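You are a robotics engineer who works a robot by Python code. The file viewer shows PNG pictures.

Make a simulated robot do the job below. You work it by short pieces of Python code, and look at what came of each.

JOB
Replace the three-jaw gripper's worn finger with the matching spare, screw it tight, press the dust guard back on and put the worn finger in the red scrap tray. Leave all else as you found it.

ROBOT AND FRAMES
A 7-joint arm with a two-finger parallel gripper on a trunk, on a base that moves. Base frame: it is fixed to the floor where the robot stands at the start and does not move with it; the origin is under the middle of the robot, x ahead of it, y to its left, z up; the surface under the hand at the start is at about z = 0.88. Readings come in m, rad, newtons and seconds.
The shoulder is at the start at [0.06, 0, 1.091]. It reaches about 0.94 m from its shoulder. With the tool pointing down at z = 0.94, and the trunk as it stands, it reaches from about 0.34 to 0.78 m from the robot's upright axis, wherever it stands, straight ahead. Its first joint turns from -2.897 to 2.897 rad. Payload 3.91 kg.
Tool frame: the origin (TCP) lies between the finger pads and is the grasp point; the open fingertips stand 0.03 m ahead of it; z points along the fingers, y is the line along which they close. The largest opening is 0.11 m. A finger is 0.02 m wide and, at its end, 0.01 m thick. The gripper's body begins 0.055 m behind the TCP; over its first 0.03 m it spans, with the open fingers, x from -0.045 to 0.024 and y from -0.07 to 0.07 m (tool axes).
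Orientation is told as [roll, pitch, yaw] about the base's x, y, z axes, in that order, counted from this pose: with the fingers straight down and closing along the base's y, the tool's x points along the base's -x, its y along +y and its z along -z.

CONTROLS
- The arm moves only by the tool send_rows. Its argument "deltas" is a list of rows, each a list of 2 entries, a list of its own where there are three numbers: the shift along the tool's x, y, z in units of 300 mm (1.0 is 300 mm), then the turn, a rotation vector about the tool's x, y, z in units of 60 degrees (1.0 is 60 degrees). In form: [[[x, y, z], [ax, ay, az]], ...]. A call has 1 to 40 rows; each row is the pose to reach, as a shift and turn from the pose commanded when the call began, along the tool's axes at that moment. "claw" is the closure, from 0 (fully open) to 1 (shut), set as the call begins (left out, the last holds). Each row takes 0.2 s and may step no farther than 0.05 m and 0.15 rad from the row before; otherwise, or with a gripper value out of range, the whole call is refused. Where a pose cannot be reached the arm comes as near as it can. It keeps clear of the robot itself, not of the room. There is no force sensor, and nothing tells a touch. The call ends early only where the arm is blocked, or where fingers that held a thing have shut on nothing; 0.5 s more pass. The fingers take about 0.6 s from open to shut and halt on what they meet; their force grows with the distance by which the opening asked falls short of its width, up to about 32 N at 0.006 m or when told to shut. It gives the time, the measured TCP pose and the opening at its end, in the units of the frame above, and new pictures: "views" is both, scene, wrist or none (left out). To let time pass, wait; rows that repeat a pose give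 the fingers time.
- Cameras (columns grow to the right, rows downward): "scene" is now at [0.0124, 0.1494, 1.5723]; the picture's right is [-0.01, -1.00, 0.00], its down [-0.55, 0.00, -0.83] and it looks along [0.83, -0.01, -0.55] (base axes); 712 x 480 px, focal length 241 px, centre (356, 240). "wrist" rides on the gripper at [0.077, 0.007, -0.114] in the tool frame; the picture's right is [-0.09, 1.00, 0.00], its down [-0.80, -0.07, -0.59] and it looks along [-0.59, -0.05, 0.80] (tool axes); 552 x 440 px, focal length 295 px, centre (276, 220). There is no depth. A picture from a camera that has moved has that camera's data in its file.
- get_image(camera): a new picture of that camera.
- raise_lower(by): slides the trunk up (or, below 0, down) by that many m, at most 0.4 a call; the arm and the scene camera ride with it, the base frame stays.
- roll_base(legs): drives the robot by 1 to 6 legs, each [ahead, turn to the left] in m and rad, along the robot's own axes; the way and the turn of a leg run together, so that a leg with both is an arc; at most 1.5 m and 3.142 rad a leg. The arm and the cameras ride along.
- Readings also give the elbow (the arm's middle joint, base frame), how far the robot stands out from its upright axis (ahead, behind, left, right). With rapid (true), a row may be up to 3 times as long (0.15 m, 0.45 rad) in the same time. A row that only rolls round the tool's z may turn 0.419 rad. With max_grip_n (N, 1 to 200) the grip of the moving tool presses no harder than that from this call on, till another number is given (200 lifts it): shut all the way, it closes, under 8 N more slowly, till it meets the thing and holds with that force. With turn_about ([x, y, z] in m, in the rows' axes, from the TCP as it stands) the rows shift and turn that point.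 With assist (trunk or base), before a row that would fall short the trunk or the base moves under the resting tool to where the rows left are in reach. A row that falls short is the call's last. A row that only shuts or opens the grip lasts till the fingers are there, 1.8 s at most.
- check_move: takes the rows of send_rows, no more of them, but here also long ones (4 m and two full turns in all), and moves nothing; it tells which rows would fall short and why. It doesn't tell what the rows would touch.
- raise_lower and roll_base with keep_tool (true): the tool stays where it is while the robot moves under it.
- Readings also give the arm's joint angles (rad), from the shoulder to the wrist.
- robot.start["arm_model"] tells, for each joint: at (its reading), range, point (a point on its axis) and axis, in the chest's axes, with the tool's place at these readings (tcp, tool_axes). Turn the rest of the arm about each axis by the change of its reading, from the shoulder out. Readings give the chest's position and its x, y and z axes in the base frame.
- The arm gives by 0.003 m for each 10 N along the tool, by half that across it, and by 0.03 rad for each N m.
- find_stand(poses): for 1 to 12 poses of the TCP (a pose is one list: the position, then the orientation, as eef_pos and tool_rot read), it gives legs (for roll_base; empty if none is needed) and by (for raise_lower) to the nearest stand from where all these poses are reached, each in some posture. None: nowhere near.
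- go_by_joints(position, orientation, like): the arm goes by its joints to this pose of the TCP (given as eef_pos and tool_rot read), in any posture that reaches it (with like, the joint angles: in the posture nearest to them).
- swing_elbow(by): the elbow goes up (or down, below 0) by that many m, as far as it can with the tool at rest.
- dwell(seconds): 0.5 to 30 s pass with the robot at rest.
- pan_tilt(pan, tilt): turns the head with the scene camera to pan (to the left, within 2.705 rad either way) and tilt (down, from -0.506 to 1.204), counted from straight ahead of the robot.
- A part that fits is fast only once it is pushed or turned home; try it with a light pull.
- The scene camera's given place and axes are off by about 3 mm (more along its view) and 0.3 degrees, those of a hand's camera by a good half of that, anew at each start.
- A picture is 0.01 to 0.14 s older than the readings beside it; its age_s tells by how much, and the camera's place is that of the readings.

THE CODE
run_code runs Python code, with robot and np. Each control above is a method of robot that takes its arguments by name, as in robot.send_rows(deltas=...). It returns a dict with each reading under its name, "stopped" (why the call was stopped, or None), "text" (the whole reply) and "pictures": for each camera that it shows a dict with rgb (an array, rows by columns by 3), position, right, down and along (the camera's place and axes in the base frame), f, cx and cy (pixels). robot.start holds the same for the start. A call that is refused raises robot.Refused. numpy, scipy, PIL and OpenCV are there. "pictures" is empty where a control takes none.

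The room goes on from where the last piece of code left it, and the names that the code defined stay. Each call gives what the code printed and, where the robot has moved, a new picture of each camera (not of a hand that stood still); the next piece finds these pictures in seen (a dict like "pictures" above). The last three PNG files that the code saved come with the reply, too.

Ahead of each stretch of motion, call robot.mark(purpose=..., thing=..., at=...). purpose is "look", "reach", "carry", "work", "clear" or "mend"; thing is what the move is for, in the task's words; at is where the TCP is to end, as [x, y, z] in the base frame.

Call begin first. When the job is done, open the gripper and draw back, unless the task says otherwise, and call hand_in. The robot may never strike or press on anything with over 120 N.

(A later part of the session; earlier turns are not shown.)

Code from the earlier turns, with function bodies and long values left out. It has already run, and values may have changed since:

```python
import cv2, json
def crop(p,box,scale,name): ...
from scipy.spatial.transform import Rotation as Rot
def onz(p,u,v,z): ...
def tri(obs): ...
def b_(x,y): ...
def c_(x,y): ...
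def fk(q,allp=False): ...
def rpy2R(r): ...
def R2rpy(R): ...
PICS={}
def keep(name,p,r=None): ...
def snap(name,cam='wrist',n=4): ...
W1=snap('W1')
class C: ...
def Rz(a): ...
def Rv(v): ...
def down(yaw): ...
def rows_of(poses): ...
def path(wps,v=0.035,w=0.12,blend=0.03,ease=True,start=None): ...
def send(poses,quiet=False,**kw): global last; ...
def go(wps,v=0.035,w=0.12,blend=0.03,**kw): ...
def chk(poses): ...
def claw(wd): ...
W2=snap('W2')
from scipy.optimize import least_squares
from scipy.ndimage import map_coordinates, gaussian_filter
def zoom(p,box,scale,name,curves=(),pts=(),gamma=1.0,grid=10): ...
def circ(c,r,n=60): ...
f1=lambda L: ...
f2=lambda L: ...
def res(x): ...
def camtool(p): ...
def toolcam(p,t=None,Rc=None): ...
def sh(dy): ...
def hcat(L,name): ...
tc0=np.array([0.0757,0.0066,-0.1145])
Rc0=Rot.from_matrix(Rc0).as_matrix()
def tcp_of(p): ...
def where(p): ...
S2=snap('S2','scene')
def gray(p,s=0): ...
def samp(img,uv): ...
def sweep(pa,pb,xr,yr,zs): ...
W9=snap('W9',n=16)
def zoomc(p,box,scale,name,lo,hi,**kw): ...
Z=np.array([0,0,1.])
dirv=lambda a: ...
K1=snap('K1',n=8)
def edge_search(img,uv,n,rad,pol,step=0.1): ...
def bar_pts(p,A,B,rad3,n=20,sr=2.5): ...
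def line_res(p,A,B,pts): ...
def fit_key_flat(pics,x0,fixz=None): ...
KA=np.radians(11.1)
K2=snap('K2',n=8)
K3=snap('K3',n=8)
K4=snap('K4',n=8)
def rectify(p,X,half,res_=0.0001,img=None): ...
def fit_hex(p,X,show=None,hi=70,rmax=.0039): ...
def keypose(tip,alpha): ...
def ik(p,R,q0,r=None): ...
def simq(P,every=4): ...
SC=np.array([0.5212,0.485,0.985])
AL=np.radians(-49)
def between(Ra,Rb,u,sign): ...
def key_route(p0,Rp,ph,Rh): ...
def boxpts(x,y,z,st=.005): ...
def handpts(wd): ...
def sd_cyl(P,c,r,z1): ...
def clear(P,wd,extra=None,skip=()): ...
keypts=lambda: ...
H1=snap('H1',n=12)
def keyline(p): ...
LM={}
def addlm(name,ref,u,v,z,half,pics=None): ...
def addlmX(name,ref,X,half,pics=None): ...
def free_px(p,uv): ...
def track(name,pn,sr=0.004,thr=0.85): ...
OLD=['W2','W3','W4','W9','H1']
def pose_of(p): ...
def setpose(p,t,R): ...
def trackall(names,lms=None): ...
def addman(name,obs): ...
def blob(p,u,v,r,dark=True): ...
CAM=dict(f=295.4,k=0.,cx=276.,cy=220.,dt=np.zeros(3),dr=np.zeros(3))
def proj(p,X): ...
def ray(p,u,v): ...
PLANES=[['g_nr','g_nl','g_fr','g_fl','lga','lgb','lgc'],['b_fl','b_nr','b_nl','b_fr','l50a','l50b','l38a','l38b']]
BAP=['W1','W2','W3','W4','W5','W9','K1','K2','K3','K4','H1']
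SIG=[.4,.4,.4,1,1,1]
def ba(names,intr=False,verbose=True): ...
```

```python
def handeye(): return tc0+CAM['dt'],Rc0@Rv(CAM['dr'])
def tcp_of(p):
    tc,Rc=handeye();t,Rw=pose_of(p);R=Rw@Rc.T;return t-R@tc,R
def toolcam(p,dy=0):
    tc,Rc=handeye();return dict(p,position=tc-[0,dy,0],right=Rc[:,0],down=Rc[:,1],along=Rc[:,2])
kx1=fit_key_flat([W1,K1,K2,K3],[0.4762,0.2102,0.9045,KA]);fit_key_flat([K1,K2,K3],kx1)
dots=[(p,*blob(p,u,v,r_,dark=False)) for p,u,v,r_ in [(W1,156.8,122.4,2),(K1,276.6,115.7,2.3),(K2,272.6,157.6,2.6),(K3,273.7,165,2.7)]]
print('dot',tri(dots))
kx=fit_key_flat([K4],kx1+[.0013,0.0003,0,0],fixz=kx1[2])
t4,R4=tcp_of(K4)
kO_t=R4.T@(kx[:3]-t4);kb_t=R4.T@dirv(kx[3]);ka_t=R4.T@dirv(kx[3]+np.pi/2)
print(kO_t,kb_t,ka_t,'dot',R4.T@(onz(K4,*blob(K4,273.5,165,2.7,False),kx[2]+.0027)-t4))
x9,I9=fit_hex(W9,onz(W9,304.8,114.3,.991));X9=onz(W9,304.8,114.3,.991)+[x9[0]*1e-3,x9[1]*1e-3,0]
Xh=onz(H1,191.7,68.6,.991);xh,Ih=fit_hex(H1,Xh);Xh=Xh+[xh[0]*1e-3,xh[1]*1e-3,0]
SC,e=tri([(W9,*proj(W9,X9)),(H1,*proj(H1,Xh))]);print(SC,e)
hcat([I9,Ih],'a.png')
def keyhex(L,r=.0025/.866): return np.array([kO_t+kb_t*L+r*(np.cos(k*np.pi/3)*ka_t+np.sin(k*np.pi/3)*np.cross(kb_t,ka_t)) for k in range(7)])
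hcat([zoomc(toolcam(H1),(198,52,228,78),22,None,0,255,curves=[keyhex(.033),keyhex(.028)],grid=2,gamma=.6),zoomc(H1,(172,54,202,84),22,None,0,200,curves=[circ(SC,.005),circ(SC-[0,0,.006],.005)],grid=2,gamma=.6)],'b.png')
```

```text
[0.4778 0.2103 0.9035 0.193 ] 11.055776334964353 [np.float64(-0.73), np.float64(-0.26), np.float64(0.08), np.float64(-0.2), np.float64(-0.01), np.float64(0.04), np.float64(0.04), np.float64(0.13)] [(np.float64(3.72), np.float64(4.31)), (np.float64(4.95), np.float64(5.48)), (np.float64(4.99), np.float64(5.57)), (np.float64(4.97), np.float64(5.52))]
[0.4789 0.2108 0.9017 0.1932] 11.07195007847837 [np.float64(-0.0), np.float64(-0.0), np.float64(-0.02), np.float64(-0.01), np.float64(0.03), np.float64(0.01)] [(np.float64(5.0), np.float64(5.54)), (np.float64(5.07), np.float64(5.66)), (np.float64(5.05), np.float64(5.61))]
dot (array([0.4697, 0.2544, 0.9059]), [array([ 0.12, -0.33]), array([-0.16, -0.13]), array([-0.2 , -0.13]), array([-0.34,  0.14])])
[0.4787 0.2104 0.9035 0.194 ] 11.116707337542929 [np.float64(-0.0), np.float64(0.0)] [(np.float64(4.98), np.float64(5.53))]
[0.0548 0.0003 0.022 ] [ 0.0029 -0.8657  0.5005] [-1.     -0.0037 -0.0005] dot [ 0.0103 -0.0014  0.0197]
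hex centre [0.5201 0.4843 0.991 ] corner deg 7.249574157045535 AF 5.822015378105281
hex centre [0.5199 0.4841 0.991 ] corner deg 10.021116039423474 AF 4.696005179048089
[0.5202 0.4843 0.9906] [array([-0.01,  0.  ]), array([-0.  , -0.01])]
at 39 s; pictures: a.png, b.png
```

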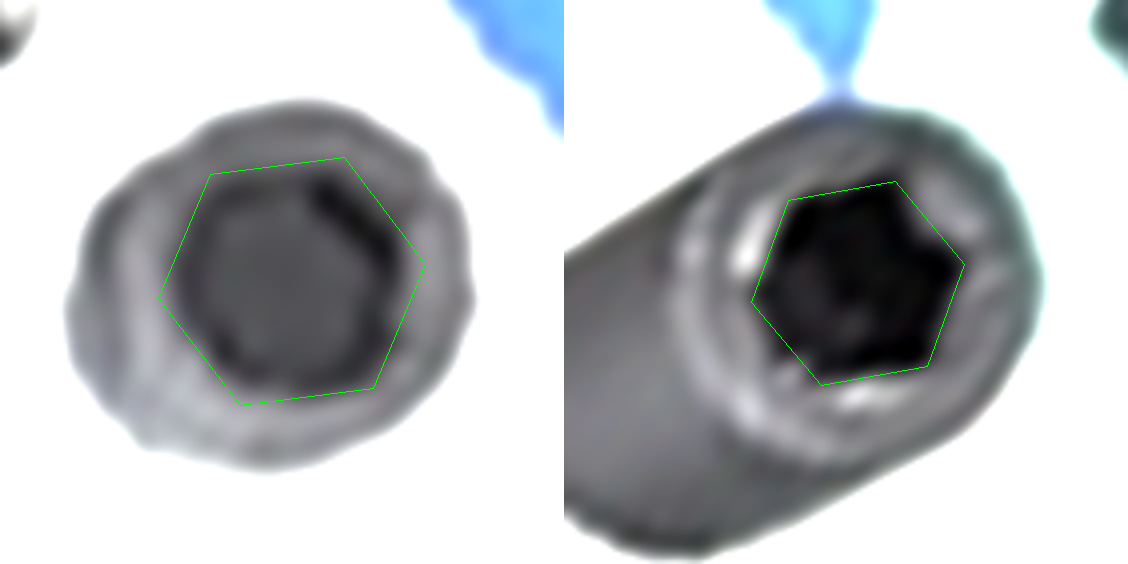

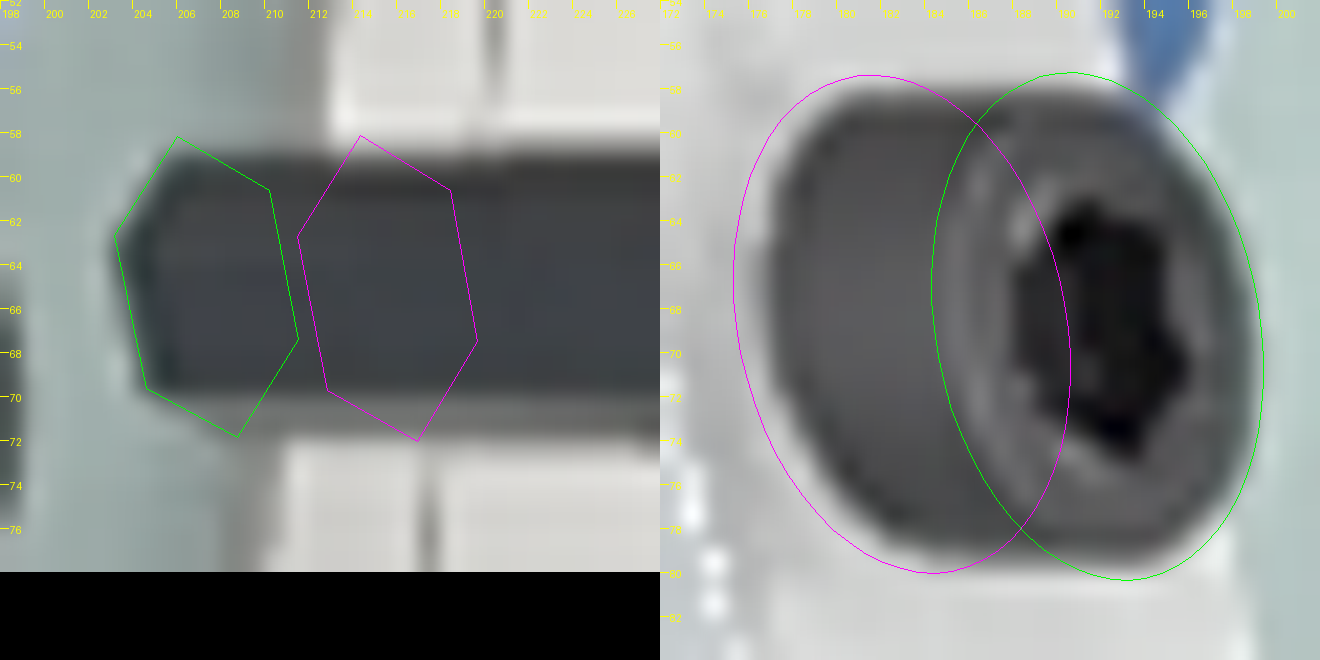

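```python
ktip_t=kO_t+kb_t*0.033
ACTIVE=set(LM)
def locate(name,n=6,extra=None,quiet=False):
    p=snap(name,n=n);p['raw']=pose_of(p);t,R=p['raw']
    t0=t+R@Rc0.T@CAM['dt'];Rr=R@Rv(CAM['dr']);setpose(p,t0,Rr);p.update({k:CAM[k] for k in ('f','k','cx','cy')})
    for it in range(2):
        Xs=[];us=[];ns=[]
        for n_,L in LM.items():
            if not L.get('ok') or n_ not in ACTIVE: continue
            if L.get('manual'):
                uv=None
                if n_.startswith('card') and (L['X']-t0)@p['along']>.1:
                    u0=proj(p,L['X']);rp=0.0042*p['f']/((L['X']-t0)@p['along'])
                    if free_px(p,u0+np.array([[-6,-6],[6,6]])):
                        uv=blob(p,*u0,rp);g=gray(p)
                        ring=samp(g,uv+circ([0,0,0],rp*1.15,12)[:,:2])
                        if not np.linalg.norm(uv-u0)<2 or ring.std()>12 or ring.mean()-samp(g,uv[None])[0]<25: uv=None
            else: uv=track(n_,name,sr=0.003)
            if uv is not None: Xs.append(L['X']);us.append(uv);ns.append(n_)
        if not Xs: print('no marks');break
        Xs=np.array(Xs);us=np.array(us)
        def rs(e,raw=False):
            setpose(p,t0+e[:3]*1e-3,Rv(e[3:]*1e-3)@Rr);d=(proj(p,Xs)-us)
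            if raw: return d
            d=d.ravel()/0.15;return np.r_[np.sign(d)*np.sqrt(4*np.log1p(d*d/4)),e/SIG]
        f=least_squares(lambda e:np.r_[rs(e,True).ravel()/.3,e/SIG],np.zeros(6));f=least_squares(rs,f.x);d=rs(f.x,True)
    for n_,uv,dd in zip(ns,us,d if len(ns) else []):
        if np.abs(dd).max()<0.7: LM[n_]['obs'][name]=uv
    if not quiet:
        if len(ns): print(name,'adj',f.x.round(1),{n_:float(np.abs(x).max().round(2)) for n_,x in zip(ns,d)})
        where(p)
    return p
def keystate(p):
    t,R=tcp_of(p);tip=t+R@ktip_t;a=R@ka_t;b=R@kb_t
    print('tip-socket mm',((tip-SC)*1e3).round(2),'alpha',np.degrees(np.arctan2(a[1],a[0])).round(2),'b',b.round(3));return tip
tip=keystate(H1);where(H1)
robot.mark(purpose='work',thing="worn finger's screw",at=list(keypose(SC-[0,0,.003],AL)[0]))
r=go([(C.p+(SC+[0,0,.0018]-tip),None)],v=0.004)
H2=locate('H2');tip=keystate(H2)
zoom(H2,(170,35,250,100),14,'a.png',gamma=.6,grid=5)
```

```text
tip-socket mm [-0.94  1.43 10.16] alpha -49.06 b [-0.002  0.    -1.   ]
tcp by cam [0.5409 0.4318 1.0446] minus cmd mm [0.19 1.95 1.34] rot err [ 0.0007  0.0013 -0.0009]
t 40.1 pos [0.5409, 0.4289, 1.0358] err mm [-0.8  0.5  0.9] rot [1.048, -0.004, -0.853] rerr [ 0.    -0.002  0.   ] w 0.0044 q [1.159, 1.166, 1.449, 2.15, 0.768, -0.578, -0.236] chest z 1.0918
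H2 adj [ 0.3  0.8  0.6  0.5  0.7 -0.1] {'g_fr': 0.02, 'b_fl': 0.04, 'l50a': 0.2, 'l50b': 0.13, 'pin': 0.33, 'cardBL': 0.03, 'cardBR': 0.34}
tcp by cam [0.5413 0.4307 1.0357] minus cmd mm [-0.35  2.28  0.74] rot err [-0.0005  0.0007  0.0009]
tip-socket mm [-0.61  0.24  1.13] alpha -48.96 b [-0.001 -0.001 -1.   ]
at 40 s; pictures: scene, wrist, a.png
```

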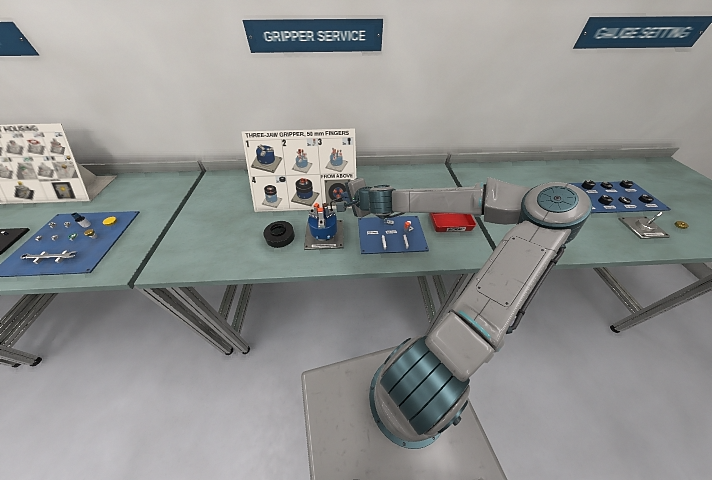

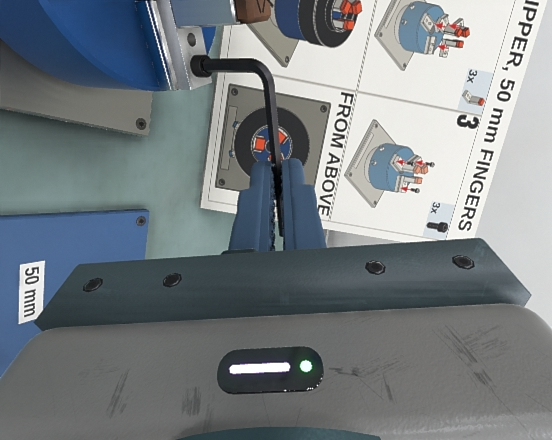

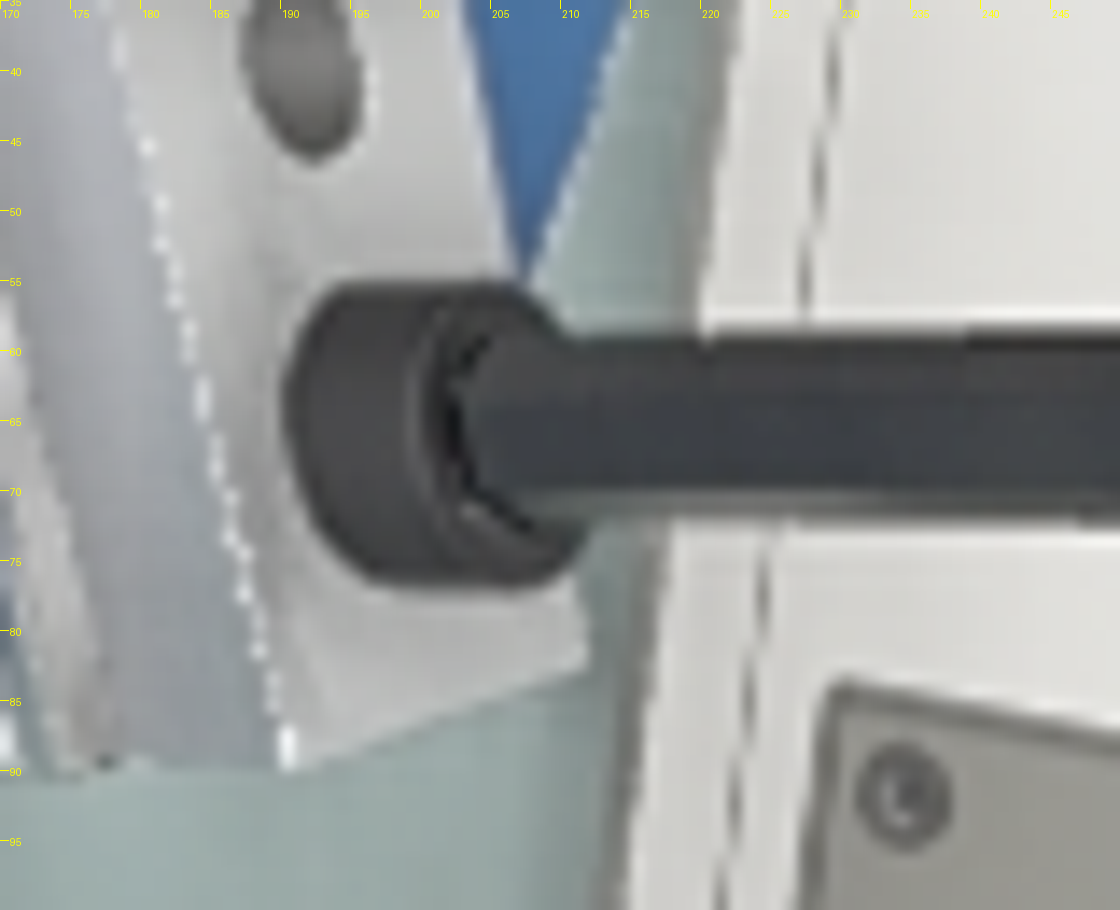

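```python
d=SC-tip
r=send([(C.p+[d[0],d[1],-.0004],C.R),(C.p+[d[0],d[1],-.0015],C.R),(C.p+[d[0],d[1],-.0032],C.R)])
H3=locate('H3');tip=keystate(H3)
def keyslip(p):
    q=toolcam(p);l,_=bar_pts(q,kO_t+ka_t*.009,kO_t+ka_t*.018,.0026);s_,_=bar_pts(q,kO_t+kb_t*.009,kO_t+kb_t*.024,.0026,10)
    print('key in hand px: long',np.median(line_res(q,kO_t,kO_t+ka_t*.05,l)).round(2),'short',np.median(line_res(q,kO_t,kO_t+kb_t*.03,s_)).round(2))
keyslip(H2);keyslip(H3)
zoom(H3,(170,35,250,100),14,'a.png',gamma=.6,grid=5)
```

```text
t 40.9 pos [0.5427, 0.4283, 1.0331] err mm [0.4 0.1 1.4] rot [1.05, -0.003, -0.854] rerr [ 0.002 -0.003 -0.001] w 0.0044 q [1.159, 1.173, 1.445, 2.149, 0.759, -0.576, -0.236] chest z 1.0918
H3 adj [ 0.2  1.7  1.   1.3 -0.2  1.5] {'g_fr': 0.06, 'b_fl': 0.03, 'l50a': 0.31, 'l50b': 0.09, 'pin': 0.84, 'cardBL': 0.02, 'cardBR': 0.23}
tcp by cam [0.5423 0.4302 1.0335] minus cmd mm [0.01 1.96 1.75] rot err [ 0.0011 -0.0012  0.0018]
tip-socket mm [ 0.39 -0.26 -1.01] alpha -48.91 b [ 0.001  0.001 -1.   ]
key in hand px: long 0.04 short -0.18
key in hand px: long -0.07 short -0.09
at 41 s; pictures: scene, wrist, a.png
```

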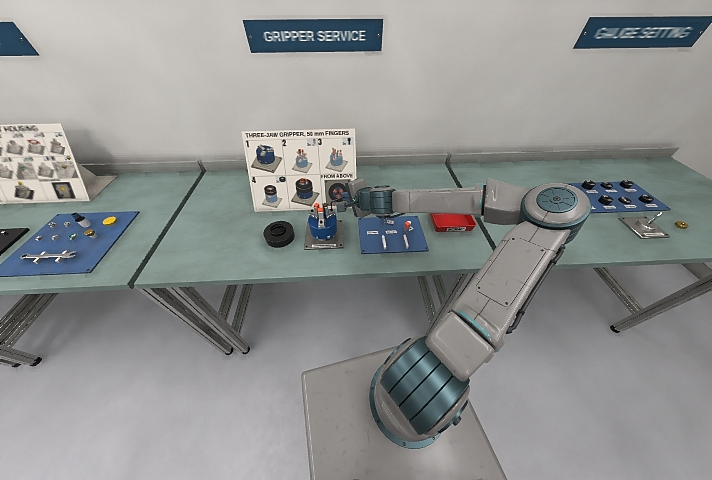

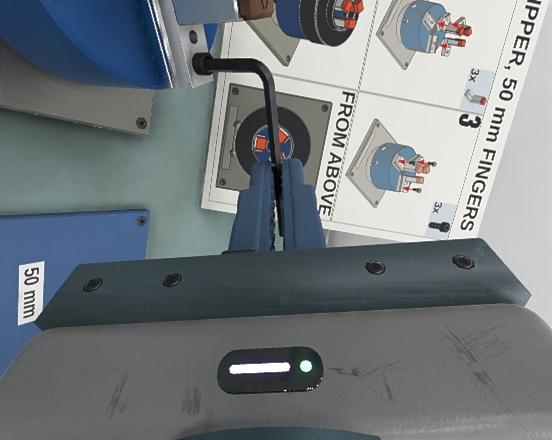

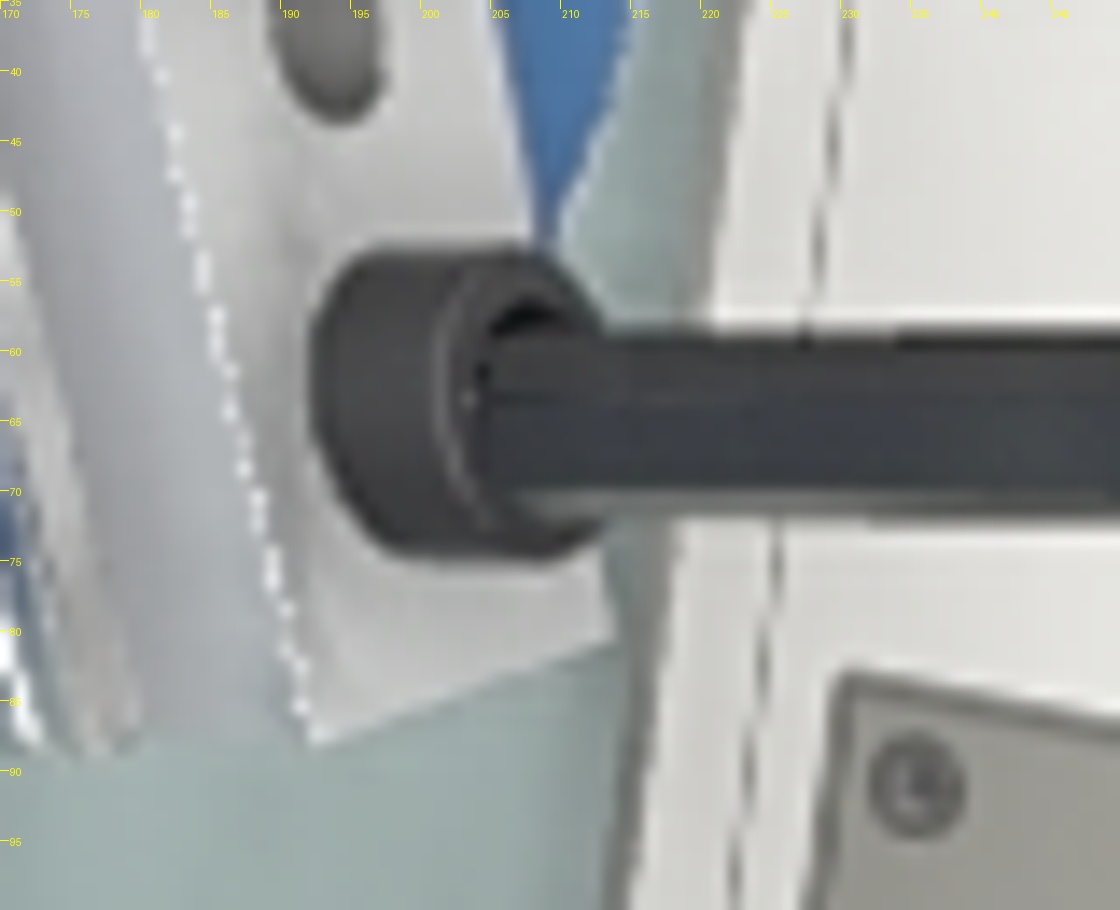

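```python
SIGL=np.array([1,1,1,1.5,1.5,1.5])
def refine(name,quiet=False):
    p=PICS[name]
    if 'raw' not in p: p['raw']=pose_of(p)
    t,R=p['raw']
    t0=t+R@Rc0.T@CAM['dt'];Rr=R@Rv(CAM['dr']);setpose(p,t0,Rr);p.update({k:CAM[k] for k in ('f','k','cx','cy')})
    for it in range(2):
        Xs=[];us=[];ns=[]
        for n_,L in LM.items():
            if not L.get('ok') or n_ not in ACTIVE: continue
            if L.get('manual'):
                uv=None
                if n_.startswith('card') and (L['X']-t0)@p['along']>.1:
                    u0=proj(p,L['X']);rp=0.0042*p['f']/((L['X']-t0)@p['along'])
                    if free_px(p,u0+np.array([[-6,-6],[6,6]])):
                        uv=blob(p,*u0,rp);g=gray(p)
                        ring=samp(g,uv+circ([0,0,0],rp*1.1,12)[:,:2])
                        if not np.linalg.norm(uv-u0)<2.5 or ring.std()>12 or ring.mean()-samp(g,uv[None])[0]<25: uv=None
            else: uv=track(n_,name,sr=0.004)
            if uv is not None: Xs.append(L['X']);us.append(uv);ns.append(n_)
        if not Xs: print('no marks');break
        Xs=np.array(Xs);us=np.array(us)
        def rs(e,raw=False):
            setpose(p,t0+e[:3]*1e-3,Rv(e[3:]*1e-3)@Rr);d=(proj(p,Xs)-us)
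            if raw: return d
            d=d.ravel()/0.12;return np.r_[np.sign(d)*np.sqrt(9*np.log1p(d*d/9)),e/SIGL]
        f=least_squares(lambda e:np.r_[rs(e,True).ravel()/.15,e/SIGL],np.zeros(6));f=least_squares(rs,f.x);d=rs(f.x,True)
    for n_,uv,dd in zip(ns,us,d if len(ns) else []):
        if np.abs(dd).max()<0.8: LM[n_]['obs'][name]=uv
    if not quiet and len(ns): print(name,'adj',f.x.round(1),{n_:float(np.abs(x).max().round(2)) for n_,x in zip(ns,d)})
    return p
def locate(name,n=6):
    snap(name,n=n);p=refine(name);p['cmd']=(C.p.copy(),C.R.copy());where(p);return p
for k in ['H1','H2','H3']:
    p=refine(k);keystate(p);print(LM['pin']['obs'][k],LM['g_fr']['obs'][k],LM['cardBL']['obs'][k],p['raw'][0])
```

```text
H1 adj [ 0.1 -0.1 -0.4  0.4 -0.4 -1.2] {'g_fr': 0.06, 'b_fl': 0.05, 'l50a': 0.06, 'l50b': 0.05, 'pin': 0.01, 'cardBL': 0.04, 'cardBR': 0.05}
tip-socket mm [-0.92  1.43 10.12] alpha -49.08 b [-0.001  0.001 -1.   ]
[177.4899  43.0306] [133.153  125.0703] [227.2203  92.578 ] [0.4188 0.4262 1.1079]
H2 adj [ 0.5  1.   0.7 -0.1  1.8 -0.6] {'g_fr': 0.03, 'b_fl': 0.02, 'l50a': 0.2, 'l50b': 0.15, 'pin': 0.06, 'cardBL': 0.07, 'cardBR': 0.25}
tip-socket mm [-0.47  0.35  1.14] alpha -48.99 b [-0.002 -0.001 -1.   ]
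[191.3822  39.526 ] [140.664  124.3759] [234.6078  91.8611] [0.419 0.424 1.098]
H3 adj [0.6 2.1 1.4 0.5 1.9 0.6] {'g_fr': 0.12, 'b_fl': 0.02, 'l50a': 0.28, 'l50b': 0.16, 'pin': 0.08, 'cardBL': 0.07, 'cardBR': 0.15}
tip-socket mm [ 0.62 -0.08 -0.83] alpha -48.96 b [-0.001  0.    -1.   ]
[193.1241  36.8659] [141.229  123.6873] [235.4772  91.1882] [0.42   0.4223 1.0952]
at 41 s; pictures: none, as the robot has not moved
```

```python
a_=dirv(AL)
r=send([(C.p-a_*.0006+[0,0,-.0003],C.R),(C.p-a_*.0006+[0,0,-.001],C.R),(C.p-a_*.0006+[0,0,-.0018],C.R)])
H4=locate('H4');tip=keystate(H4);keyslip(H4);print(LM['pin']['obs']['H4'])
zoom(H4,(170,35,250,100),14,'a.png',gamma=.6,grid=5)
```

```text
t 41.8 pos [0.5418, 0.4296, 1.0296] err mm [-0.1  1.  -0.3] rot [1.045, -0.004, -0.853] rerr [-0.002  0.     0.   ] w 0.0044 q [1.155, 1.178, 1.442, 2.149, 0.752, -0.581, -0.234] chest z 1.0918
H4 adj [-0.1  0.2  0.9  0.1  2.2 -0.2] {'g_fr': 0.07, 'b_fl': 0.12, 'l50b': 0.02, 'pin': 0.04, 'cardBL': 0.03, 'cardBR': 0.18}
tcp by cam [0.5426 0.4307 1.0309] minus cmd mm [0.7  2.07 1.02] rot err [ 0.0001  0.0012 -0.0006]
tip-socket mm [ 0.71  0.3  -3.54] alpha -49.04 b [-0.001 -0.    -1.   ]
key in hand px: long -0.17 short 0.03
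[197.2455  37.3036]
at 42 s; pictures: scene, wrist, a.png
```

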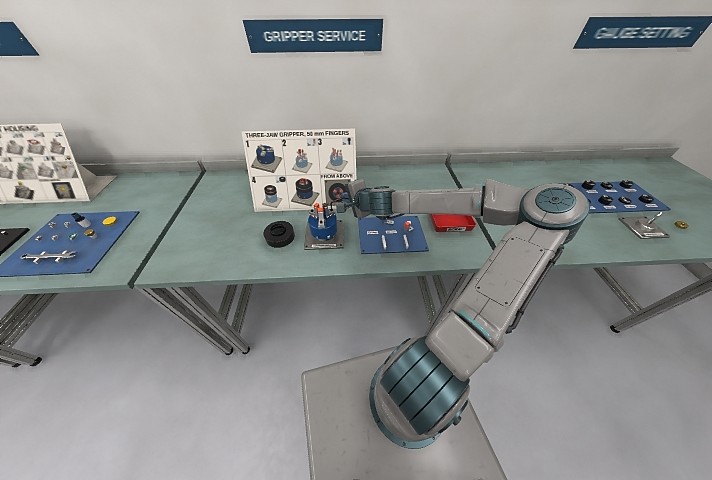

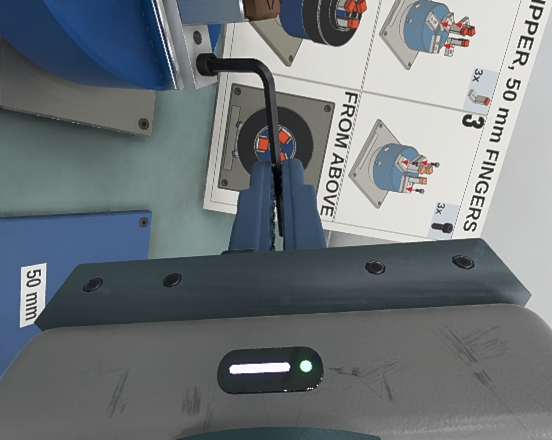

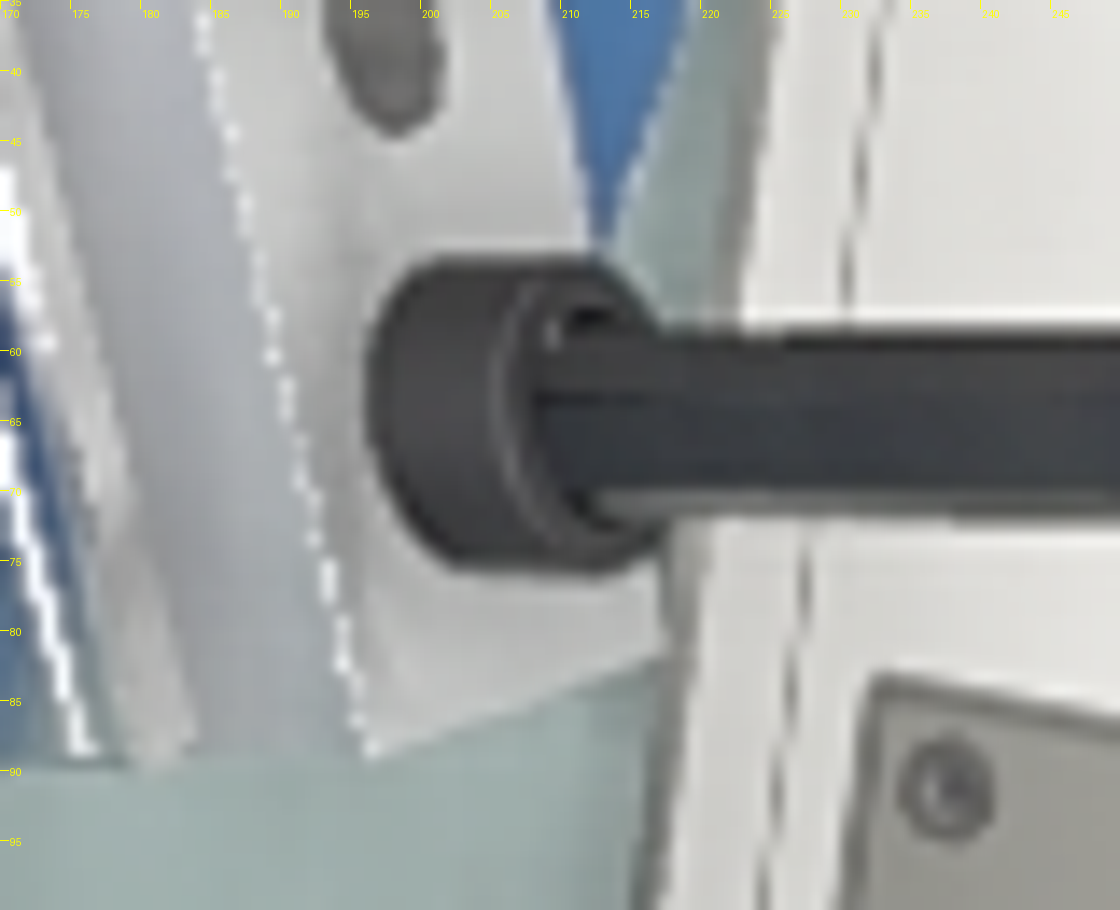

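```python
def arc(piv,degs,dz=0,shift=(0,0,0)):
    return [(piv+Rz(np.radians(d))@(C.p-piv)+np.array([0,0,dz*d/degs[-1]])+np.array(shift)*min(1,(i+1)/2),Rz(np.radians(d))@C.R) for i,d in enumerate(degs)]
piv=C.p+C.R@ktip_t
P=arc(piv,[1,3,5,7,9,11,12],shift=(0,0,-.0005))
robot.mark(purpose='work',thing="worn finger's screw",at=list(arc(piv,[75])[0][0]))
r=send(P)
H5=locate('H5');tip=keystate(H5);keyslip(H5)
zoom(H5,(170,20,310,190),6,'a.png',gamma=.6,grid=10,curves=[keyline(H5)])
```

```text
t 43.6 pos [0.552, 0.435, 1.0294] err mm [-0.6  0.7 -0. ] rot [1.048, -0.006, -0.65] rerr [-0.    -0.003 -0.006] w 0.0039 q [1.134, 1.068, 1.318, 2.042, 0.864, -0.225, -0.396] chest z 1.0918
H5 adj [ 0.3  0.9  0.9 -0.7  1.1 -0.9] {'g_fr': 0.12, 'b_fl': 0.08, 'pin': 0.06, 'cardBL': 0.06, 'cardBR': 0.18}
tcp by cam [0.5525 0.4363 1.0311] minus cmd mm [-0.14  1.97  1.65] rot err [-0.0031 -0.0019 -0.0047]
tip-socket mm [ 0.21  0.2  -3.66] alpha -37.28 b [ 0.002 -0.003 -1.   ]
key in hand px: long -0.23 short 0.09
at 44 s; pictures: scene, wrist, a.png
```

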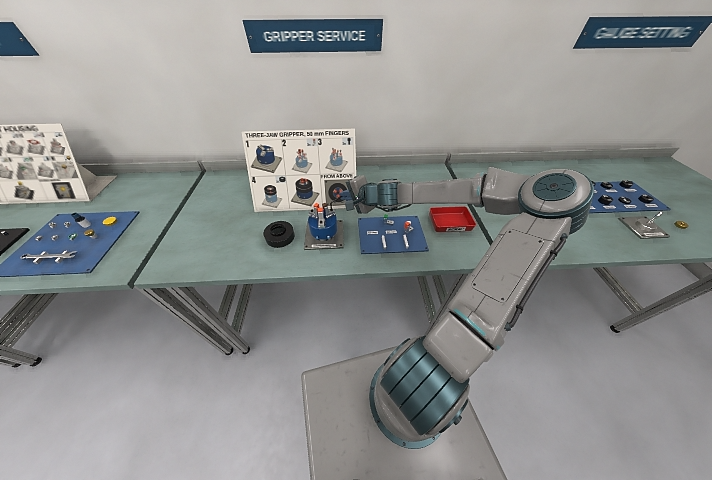

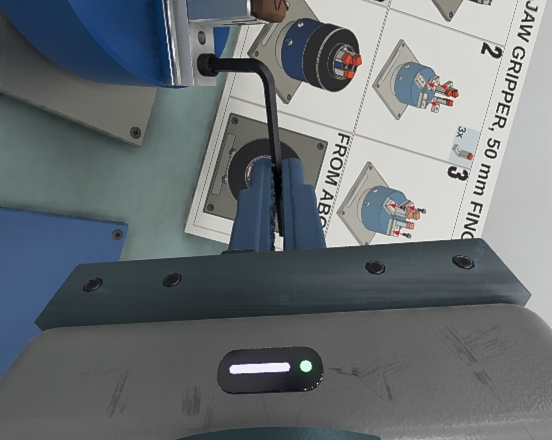

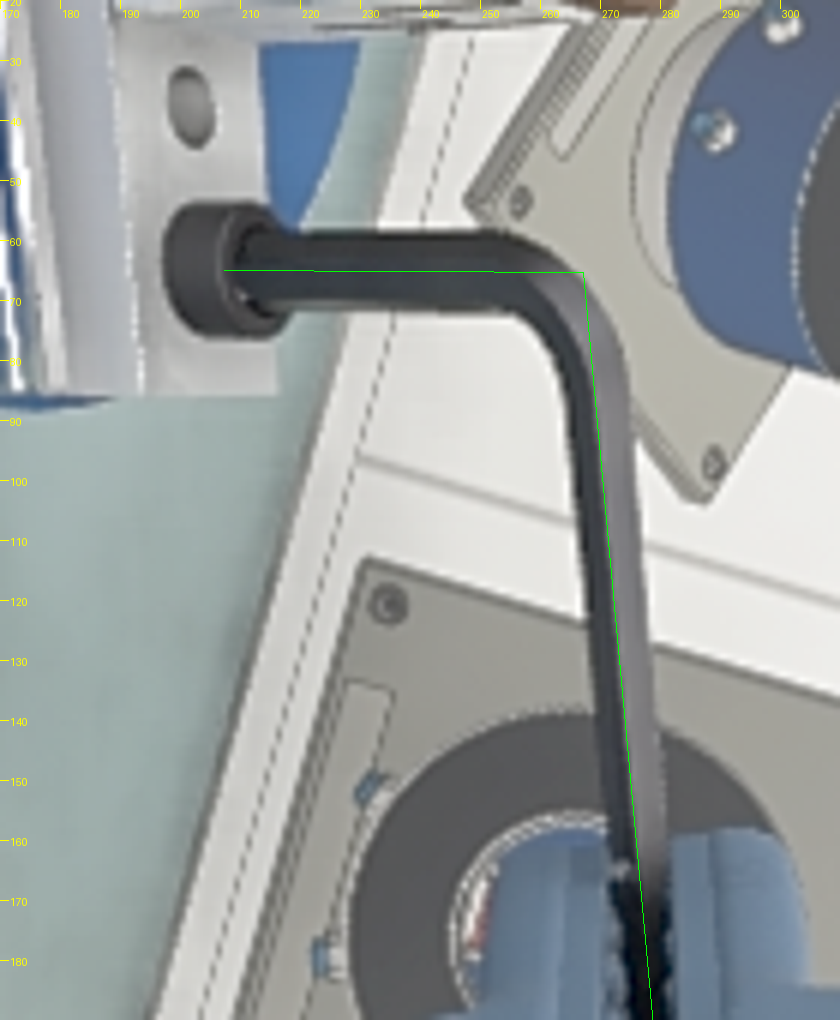

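```python
r=send(arc(piv,[1.5,4.5,7.5,10.5,13.5,16.5,18]))
H6=locate('H6');tip=keystate(H6);keyslip(H6)
hcat([zoom(H6,(170,20,310,190),4,None,gamma=.6,grid=10,curves=[keyline(H6)]),zoomc(H6,(192,48,228,82),20,None,0,120,gamma=.7,grid=5)],'a.png')
hcat([zoomc(p,(192,48,228,82),18,None,0,120,gamma=.7,grid=5) for p in (H4,H5)],'b.png')
```

```text
t 45.2 pos [0.5661, 0.4477, 1.0307] err mm [0.2 1.  1.3] rot [1.05, -0.004, -0.331] rerr [ 0.003 -0.002 -0.001] w 0.0039 q [0.944, 0.876, 0.969, 1.827, 0.85, 0.363, -0.407] chest z 1.0912
H6 adj [ 0.9  1.1  1.5 -0.7 -1.1 -1.2] {'g_fr': 0.38, 'b_fl': 0.04, 'pin': 0.1, 'cardBL': 0.02, 'cardBR': 0.3}
tcp by cam [0.5654 0.4476 1.0316] minus cmd mm [-0.57  0.88  2.18] rot err [ 0.0014 -0.0024 -0.001 ]
tip-socket mm [-0.4  -0.79 -2.98] alpha -19.07 b [ 0.002  0.001 -1.   ]
key in hand px: long -0.25 short 0.07
at 45 s; pictures: scene, wrist, a.png, b.png
```

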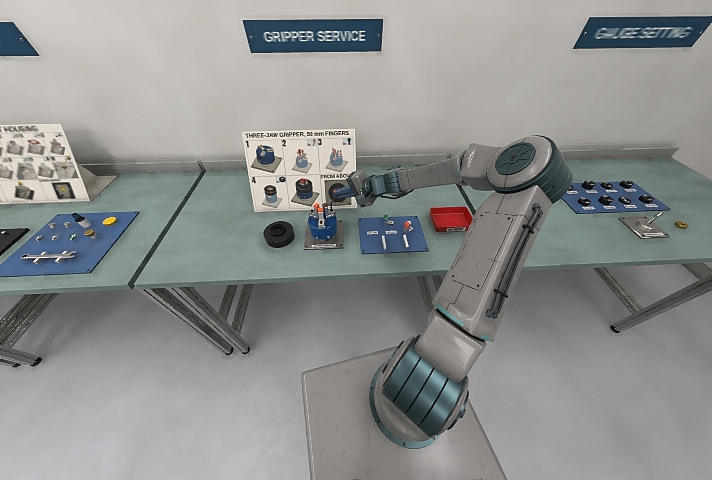

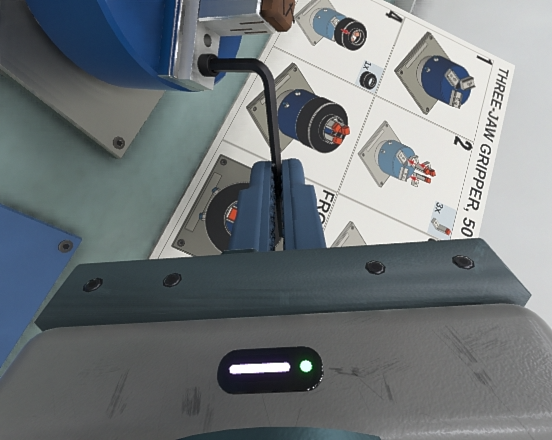

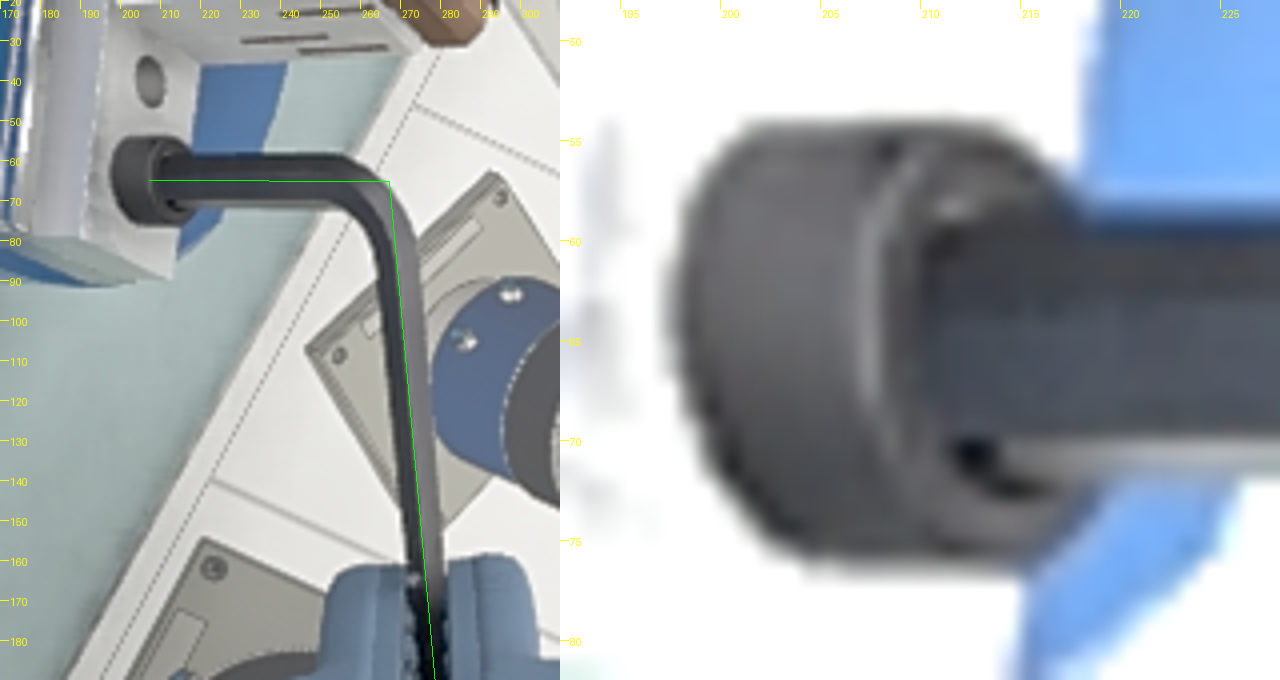

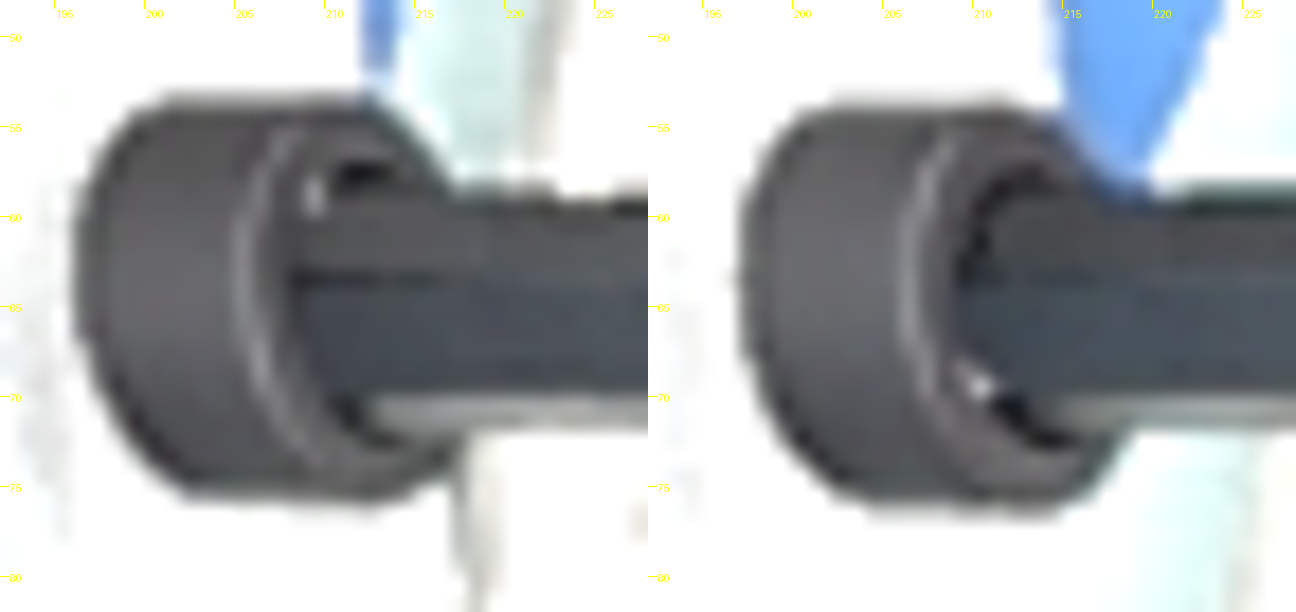

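```python
P=arc(piv,[2,6,11,16,21,26,31,36,41,46,51,55,57],shift=(0,0,-.0004));chk(P);clear(P,.005)
r=send(P)
H7=locate('H7');tip=keystate(H7);keyslip(H7)
zoom(H7,(170,20,310,190),6,'a.png',gamma=.6,grid=10,curves=[keyline(H7)])
```

```text
every row is in reach
{'body': (25.9, 12), 'uprights': (26.8, 12), 'orange': (119.9, 0), 'green': (87.4, 0), 'guard': (152.8, 12), 'bush': (153.8, 0), 'plate': (110.9, 1), 'card': (-13.3, 12)}
t 48.1 pos [0.5757, 0.5024, 1.0311] err mm [0.5 1.1 2.1] rot [1.051, -0.002, 0.659] rerr [ 0.003  0.004 -0.006] w 0.0039 q [0.447, 1.194, 0.735, 0.86, 0.321, 1.562, -0.332] chest z 1.0913
H7 adj [-1.5  0.9  0.4  0.5  0.7  0.3] {'g_fr': 0.01}
tcp by cam [0.5764 0.5023 1.0305] minus cmd mm [1.16 1.05 1.48] rot err [ 0.004   0.0026 -0.0048]
tip-socket mm [ 0.99 -0.3  -3.95] alpha 37.71 b [-0.002  0.004 -1.   ]
key in hand px: long -0.58 short -0.68
at 48 s; pictures: scene, wrist, a.png
```

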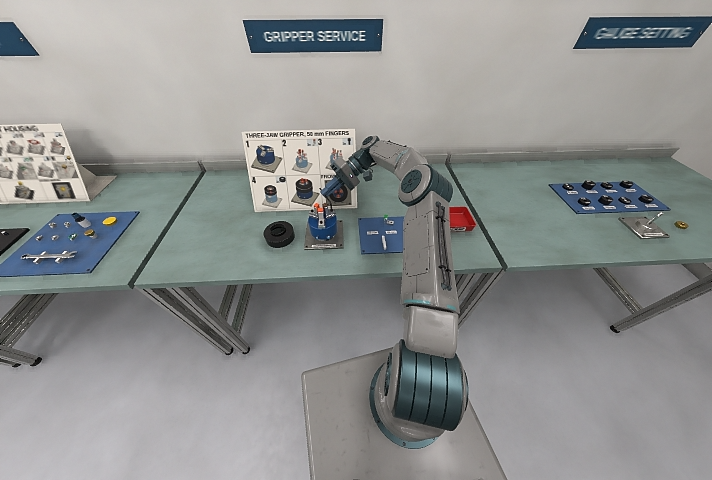

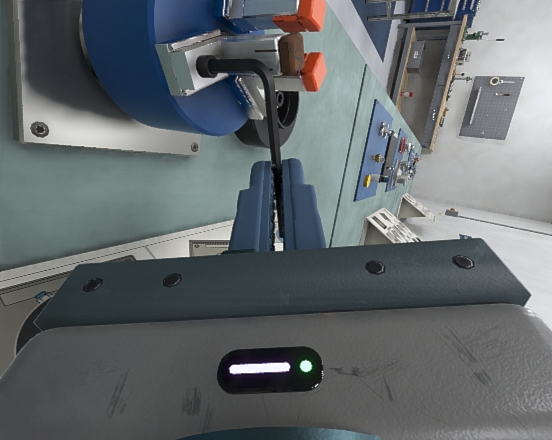

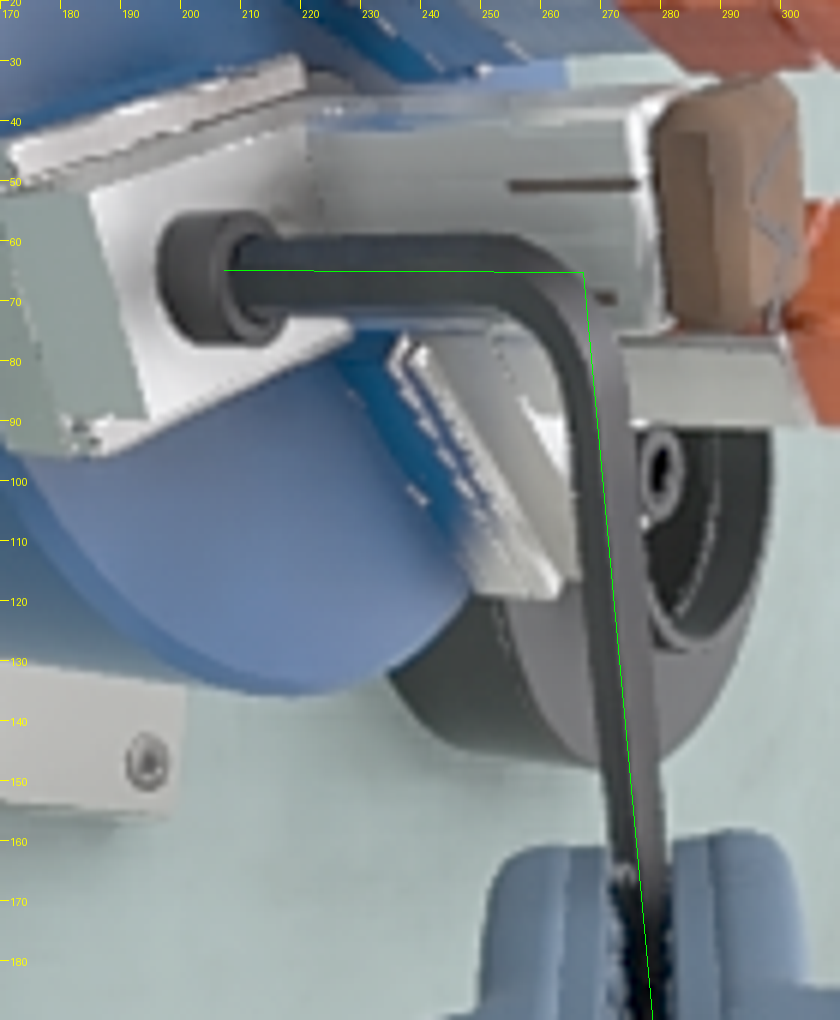

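```python
S4=snap('S4','scene')
hcat([zoom(p,(235,120,365,220),5,None) for p in (S2,S4)],'b.png')
KEY_OUT=(C.p.copy(),C.R.copy())
robot.mark(purpose='clear',thing='hex key',at=list(C.p+[0,0,.016]))
P=[(p+[0,0,z],R) for (p,R),z in zip(arc(piv,[-1,-1.5,-1.5,-1.5,-1.5]),[.0005,.003,.007,.012,.015])]
r=send(P)
H8=locate('H8',n=12);tip=keystate(H8);keyslip(H8)
x,I=fit_hex(H8,SC,hi=110)
hcat([zoom(H8,(150,20,310,190),4,None,gamma=.6,grid=10,curves=[keyline(H8)]),I],'a.png')
```

```text
t 49.5 pos [0.5758, 0.5004, 1.0443] err mm [0.1 0.6 0.3] rot [1.044, -0.001, 0.637] rerr [-0.003  0.    -0.002] w 0.0042 q [0.461, 1.161, 0.737, 0.888, 0.333, 1.545, -0.311] chest z 1.0912
H8 adj [-0.3  0.5  0.2  0.3  0.1  0.1] {'g_fr': 0.0}
tcp by cam [0.576  0.5001 1.0457] minus cmd mm [0.34 0.23 1.67] rot err [-0.0033  0.0007 -0.0033]
tip-socket mm [ 0.28 -1.51 11.27] alpha 36.3 b [-0.001 -0.004 -1.   ]
key in hand px: long -0.06 short -0.87
hex centre [0.5206 0.4846 0.9906] corner deg 2.9687685924106613 AF 4.5583249099636145
at 49 s; pictures: scene, wrist, b.png, a.png
```

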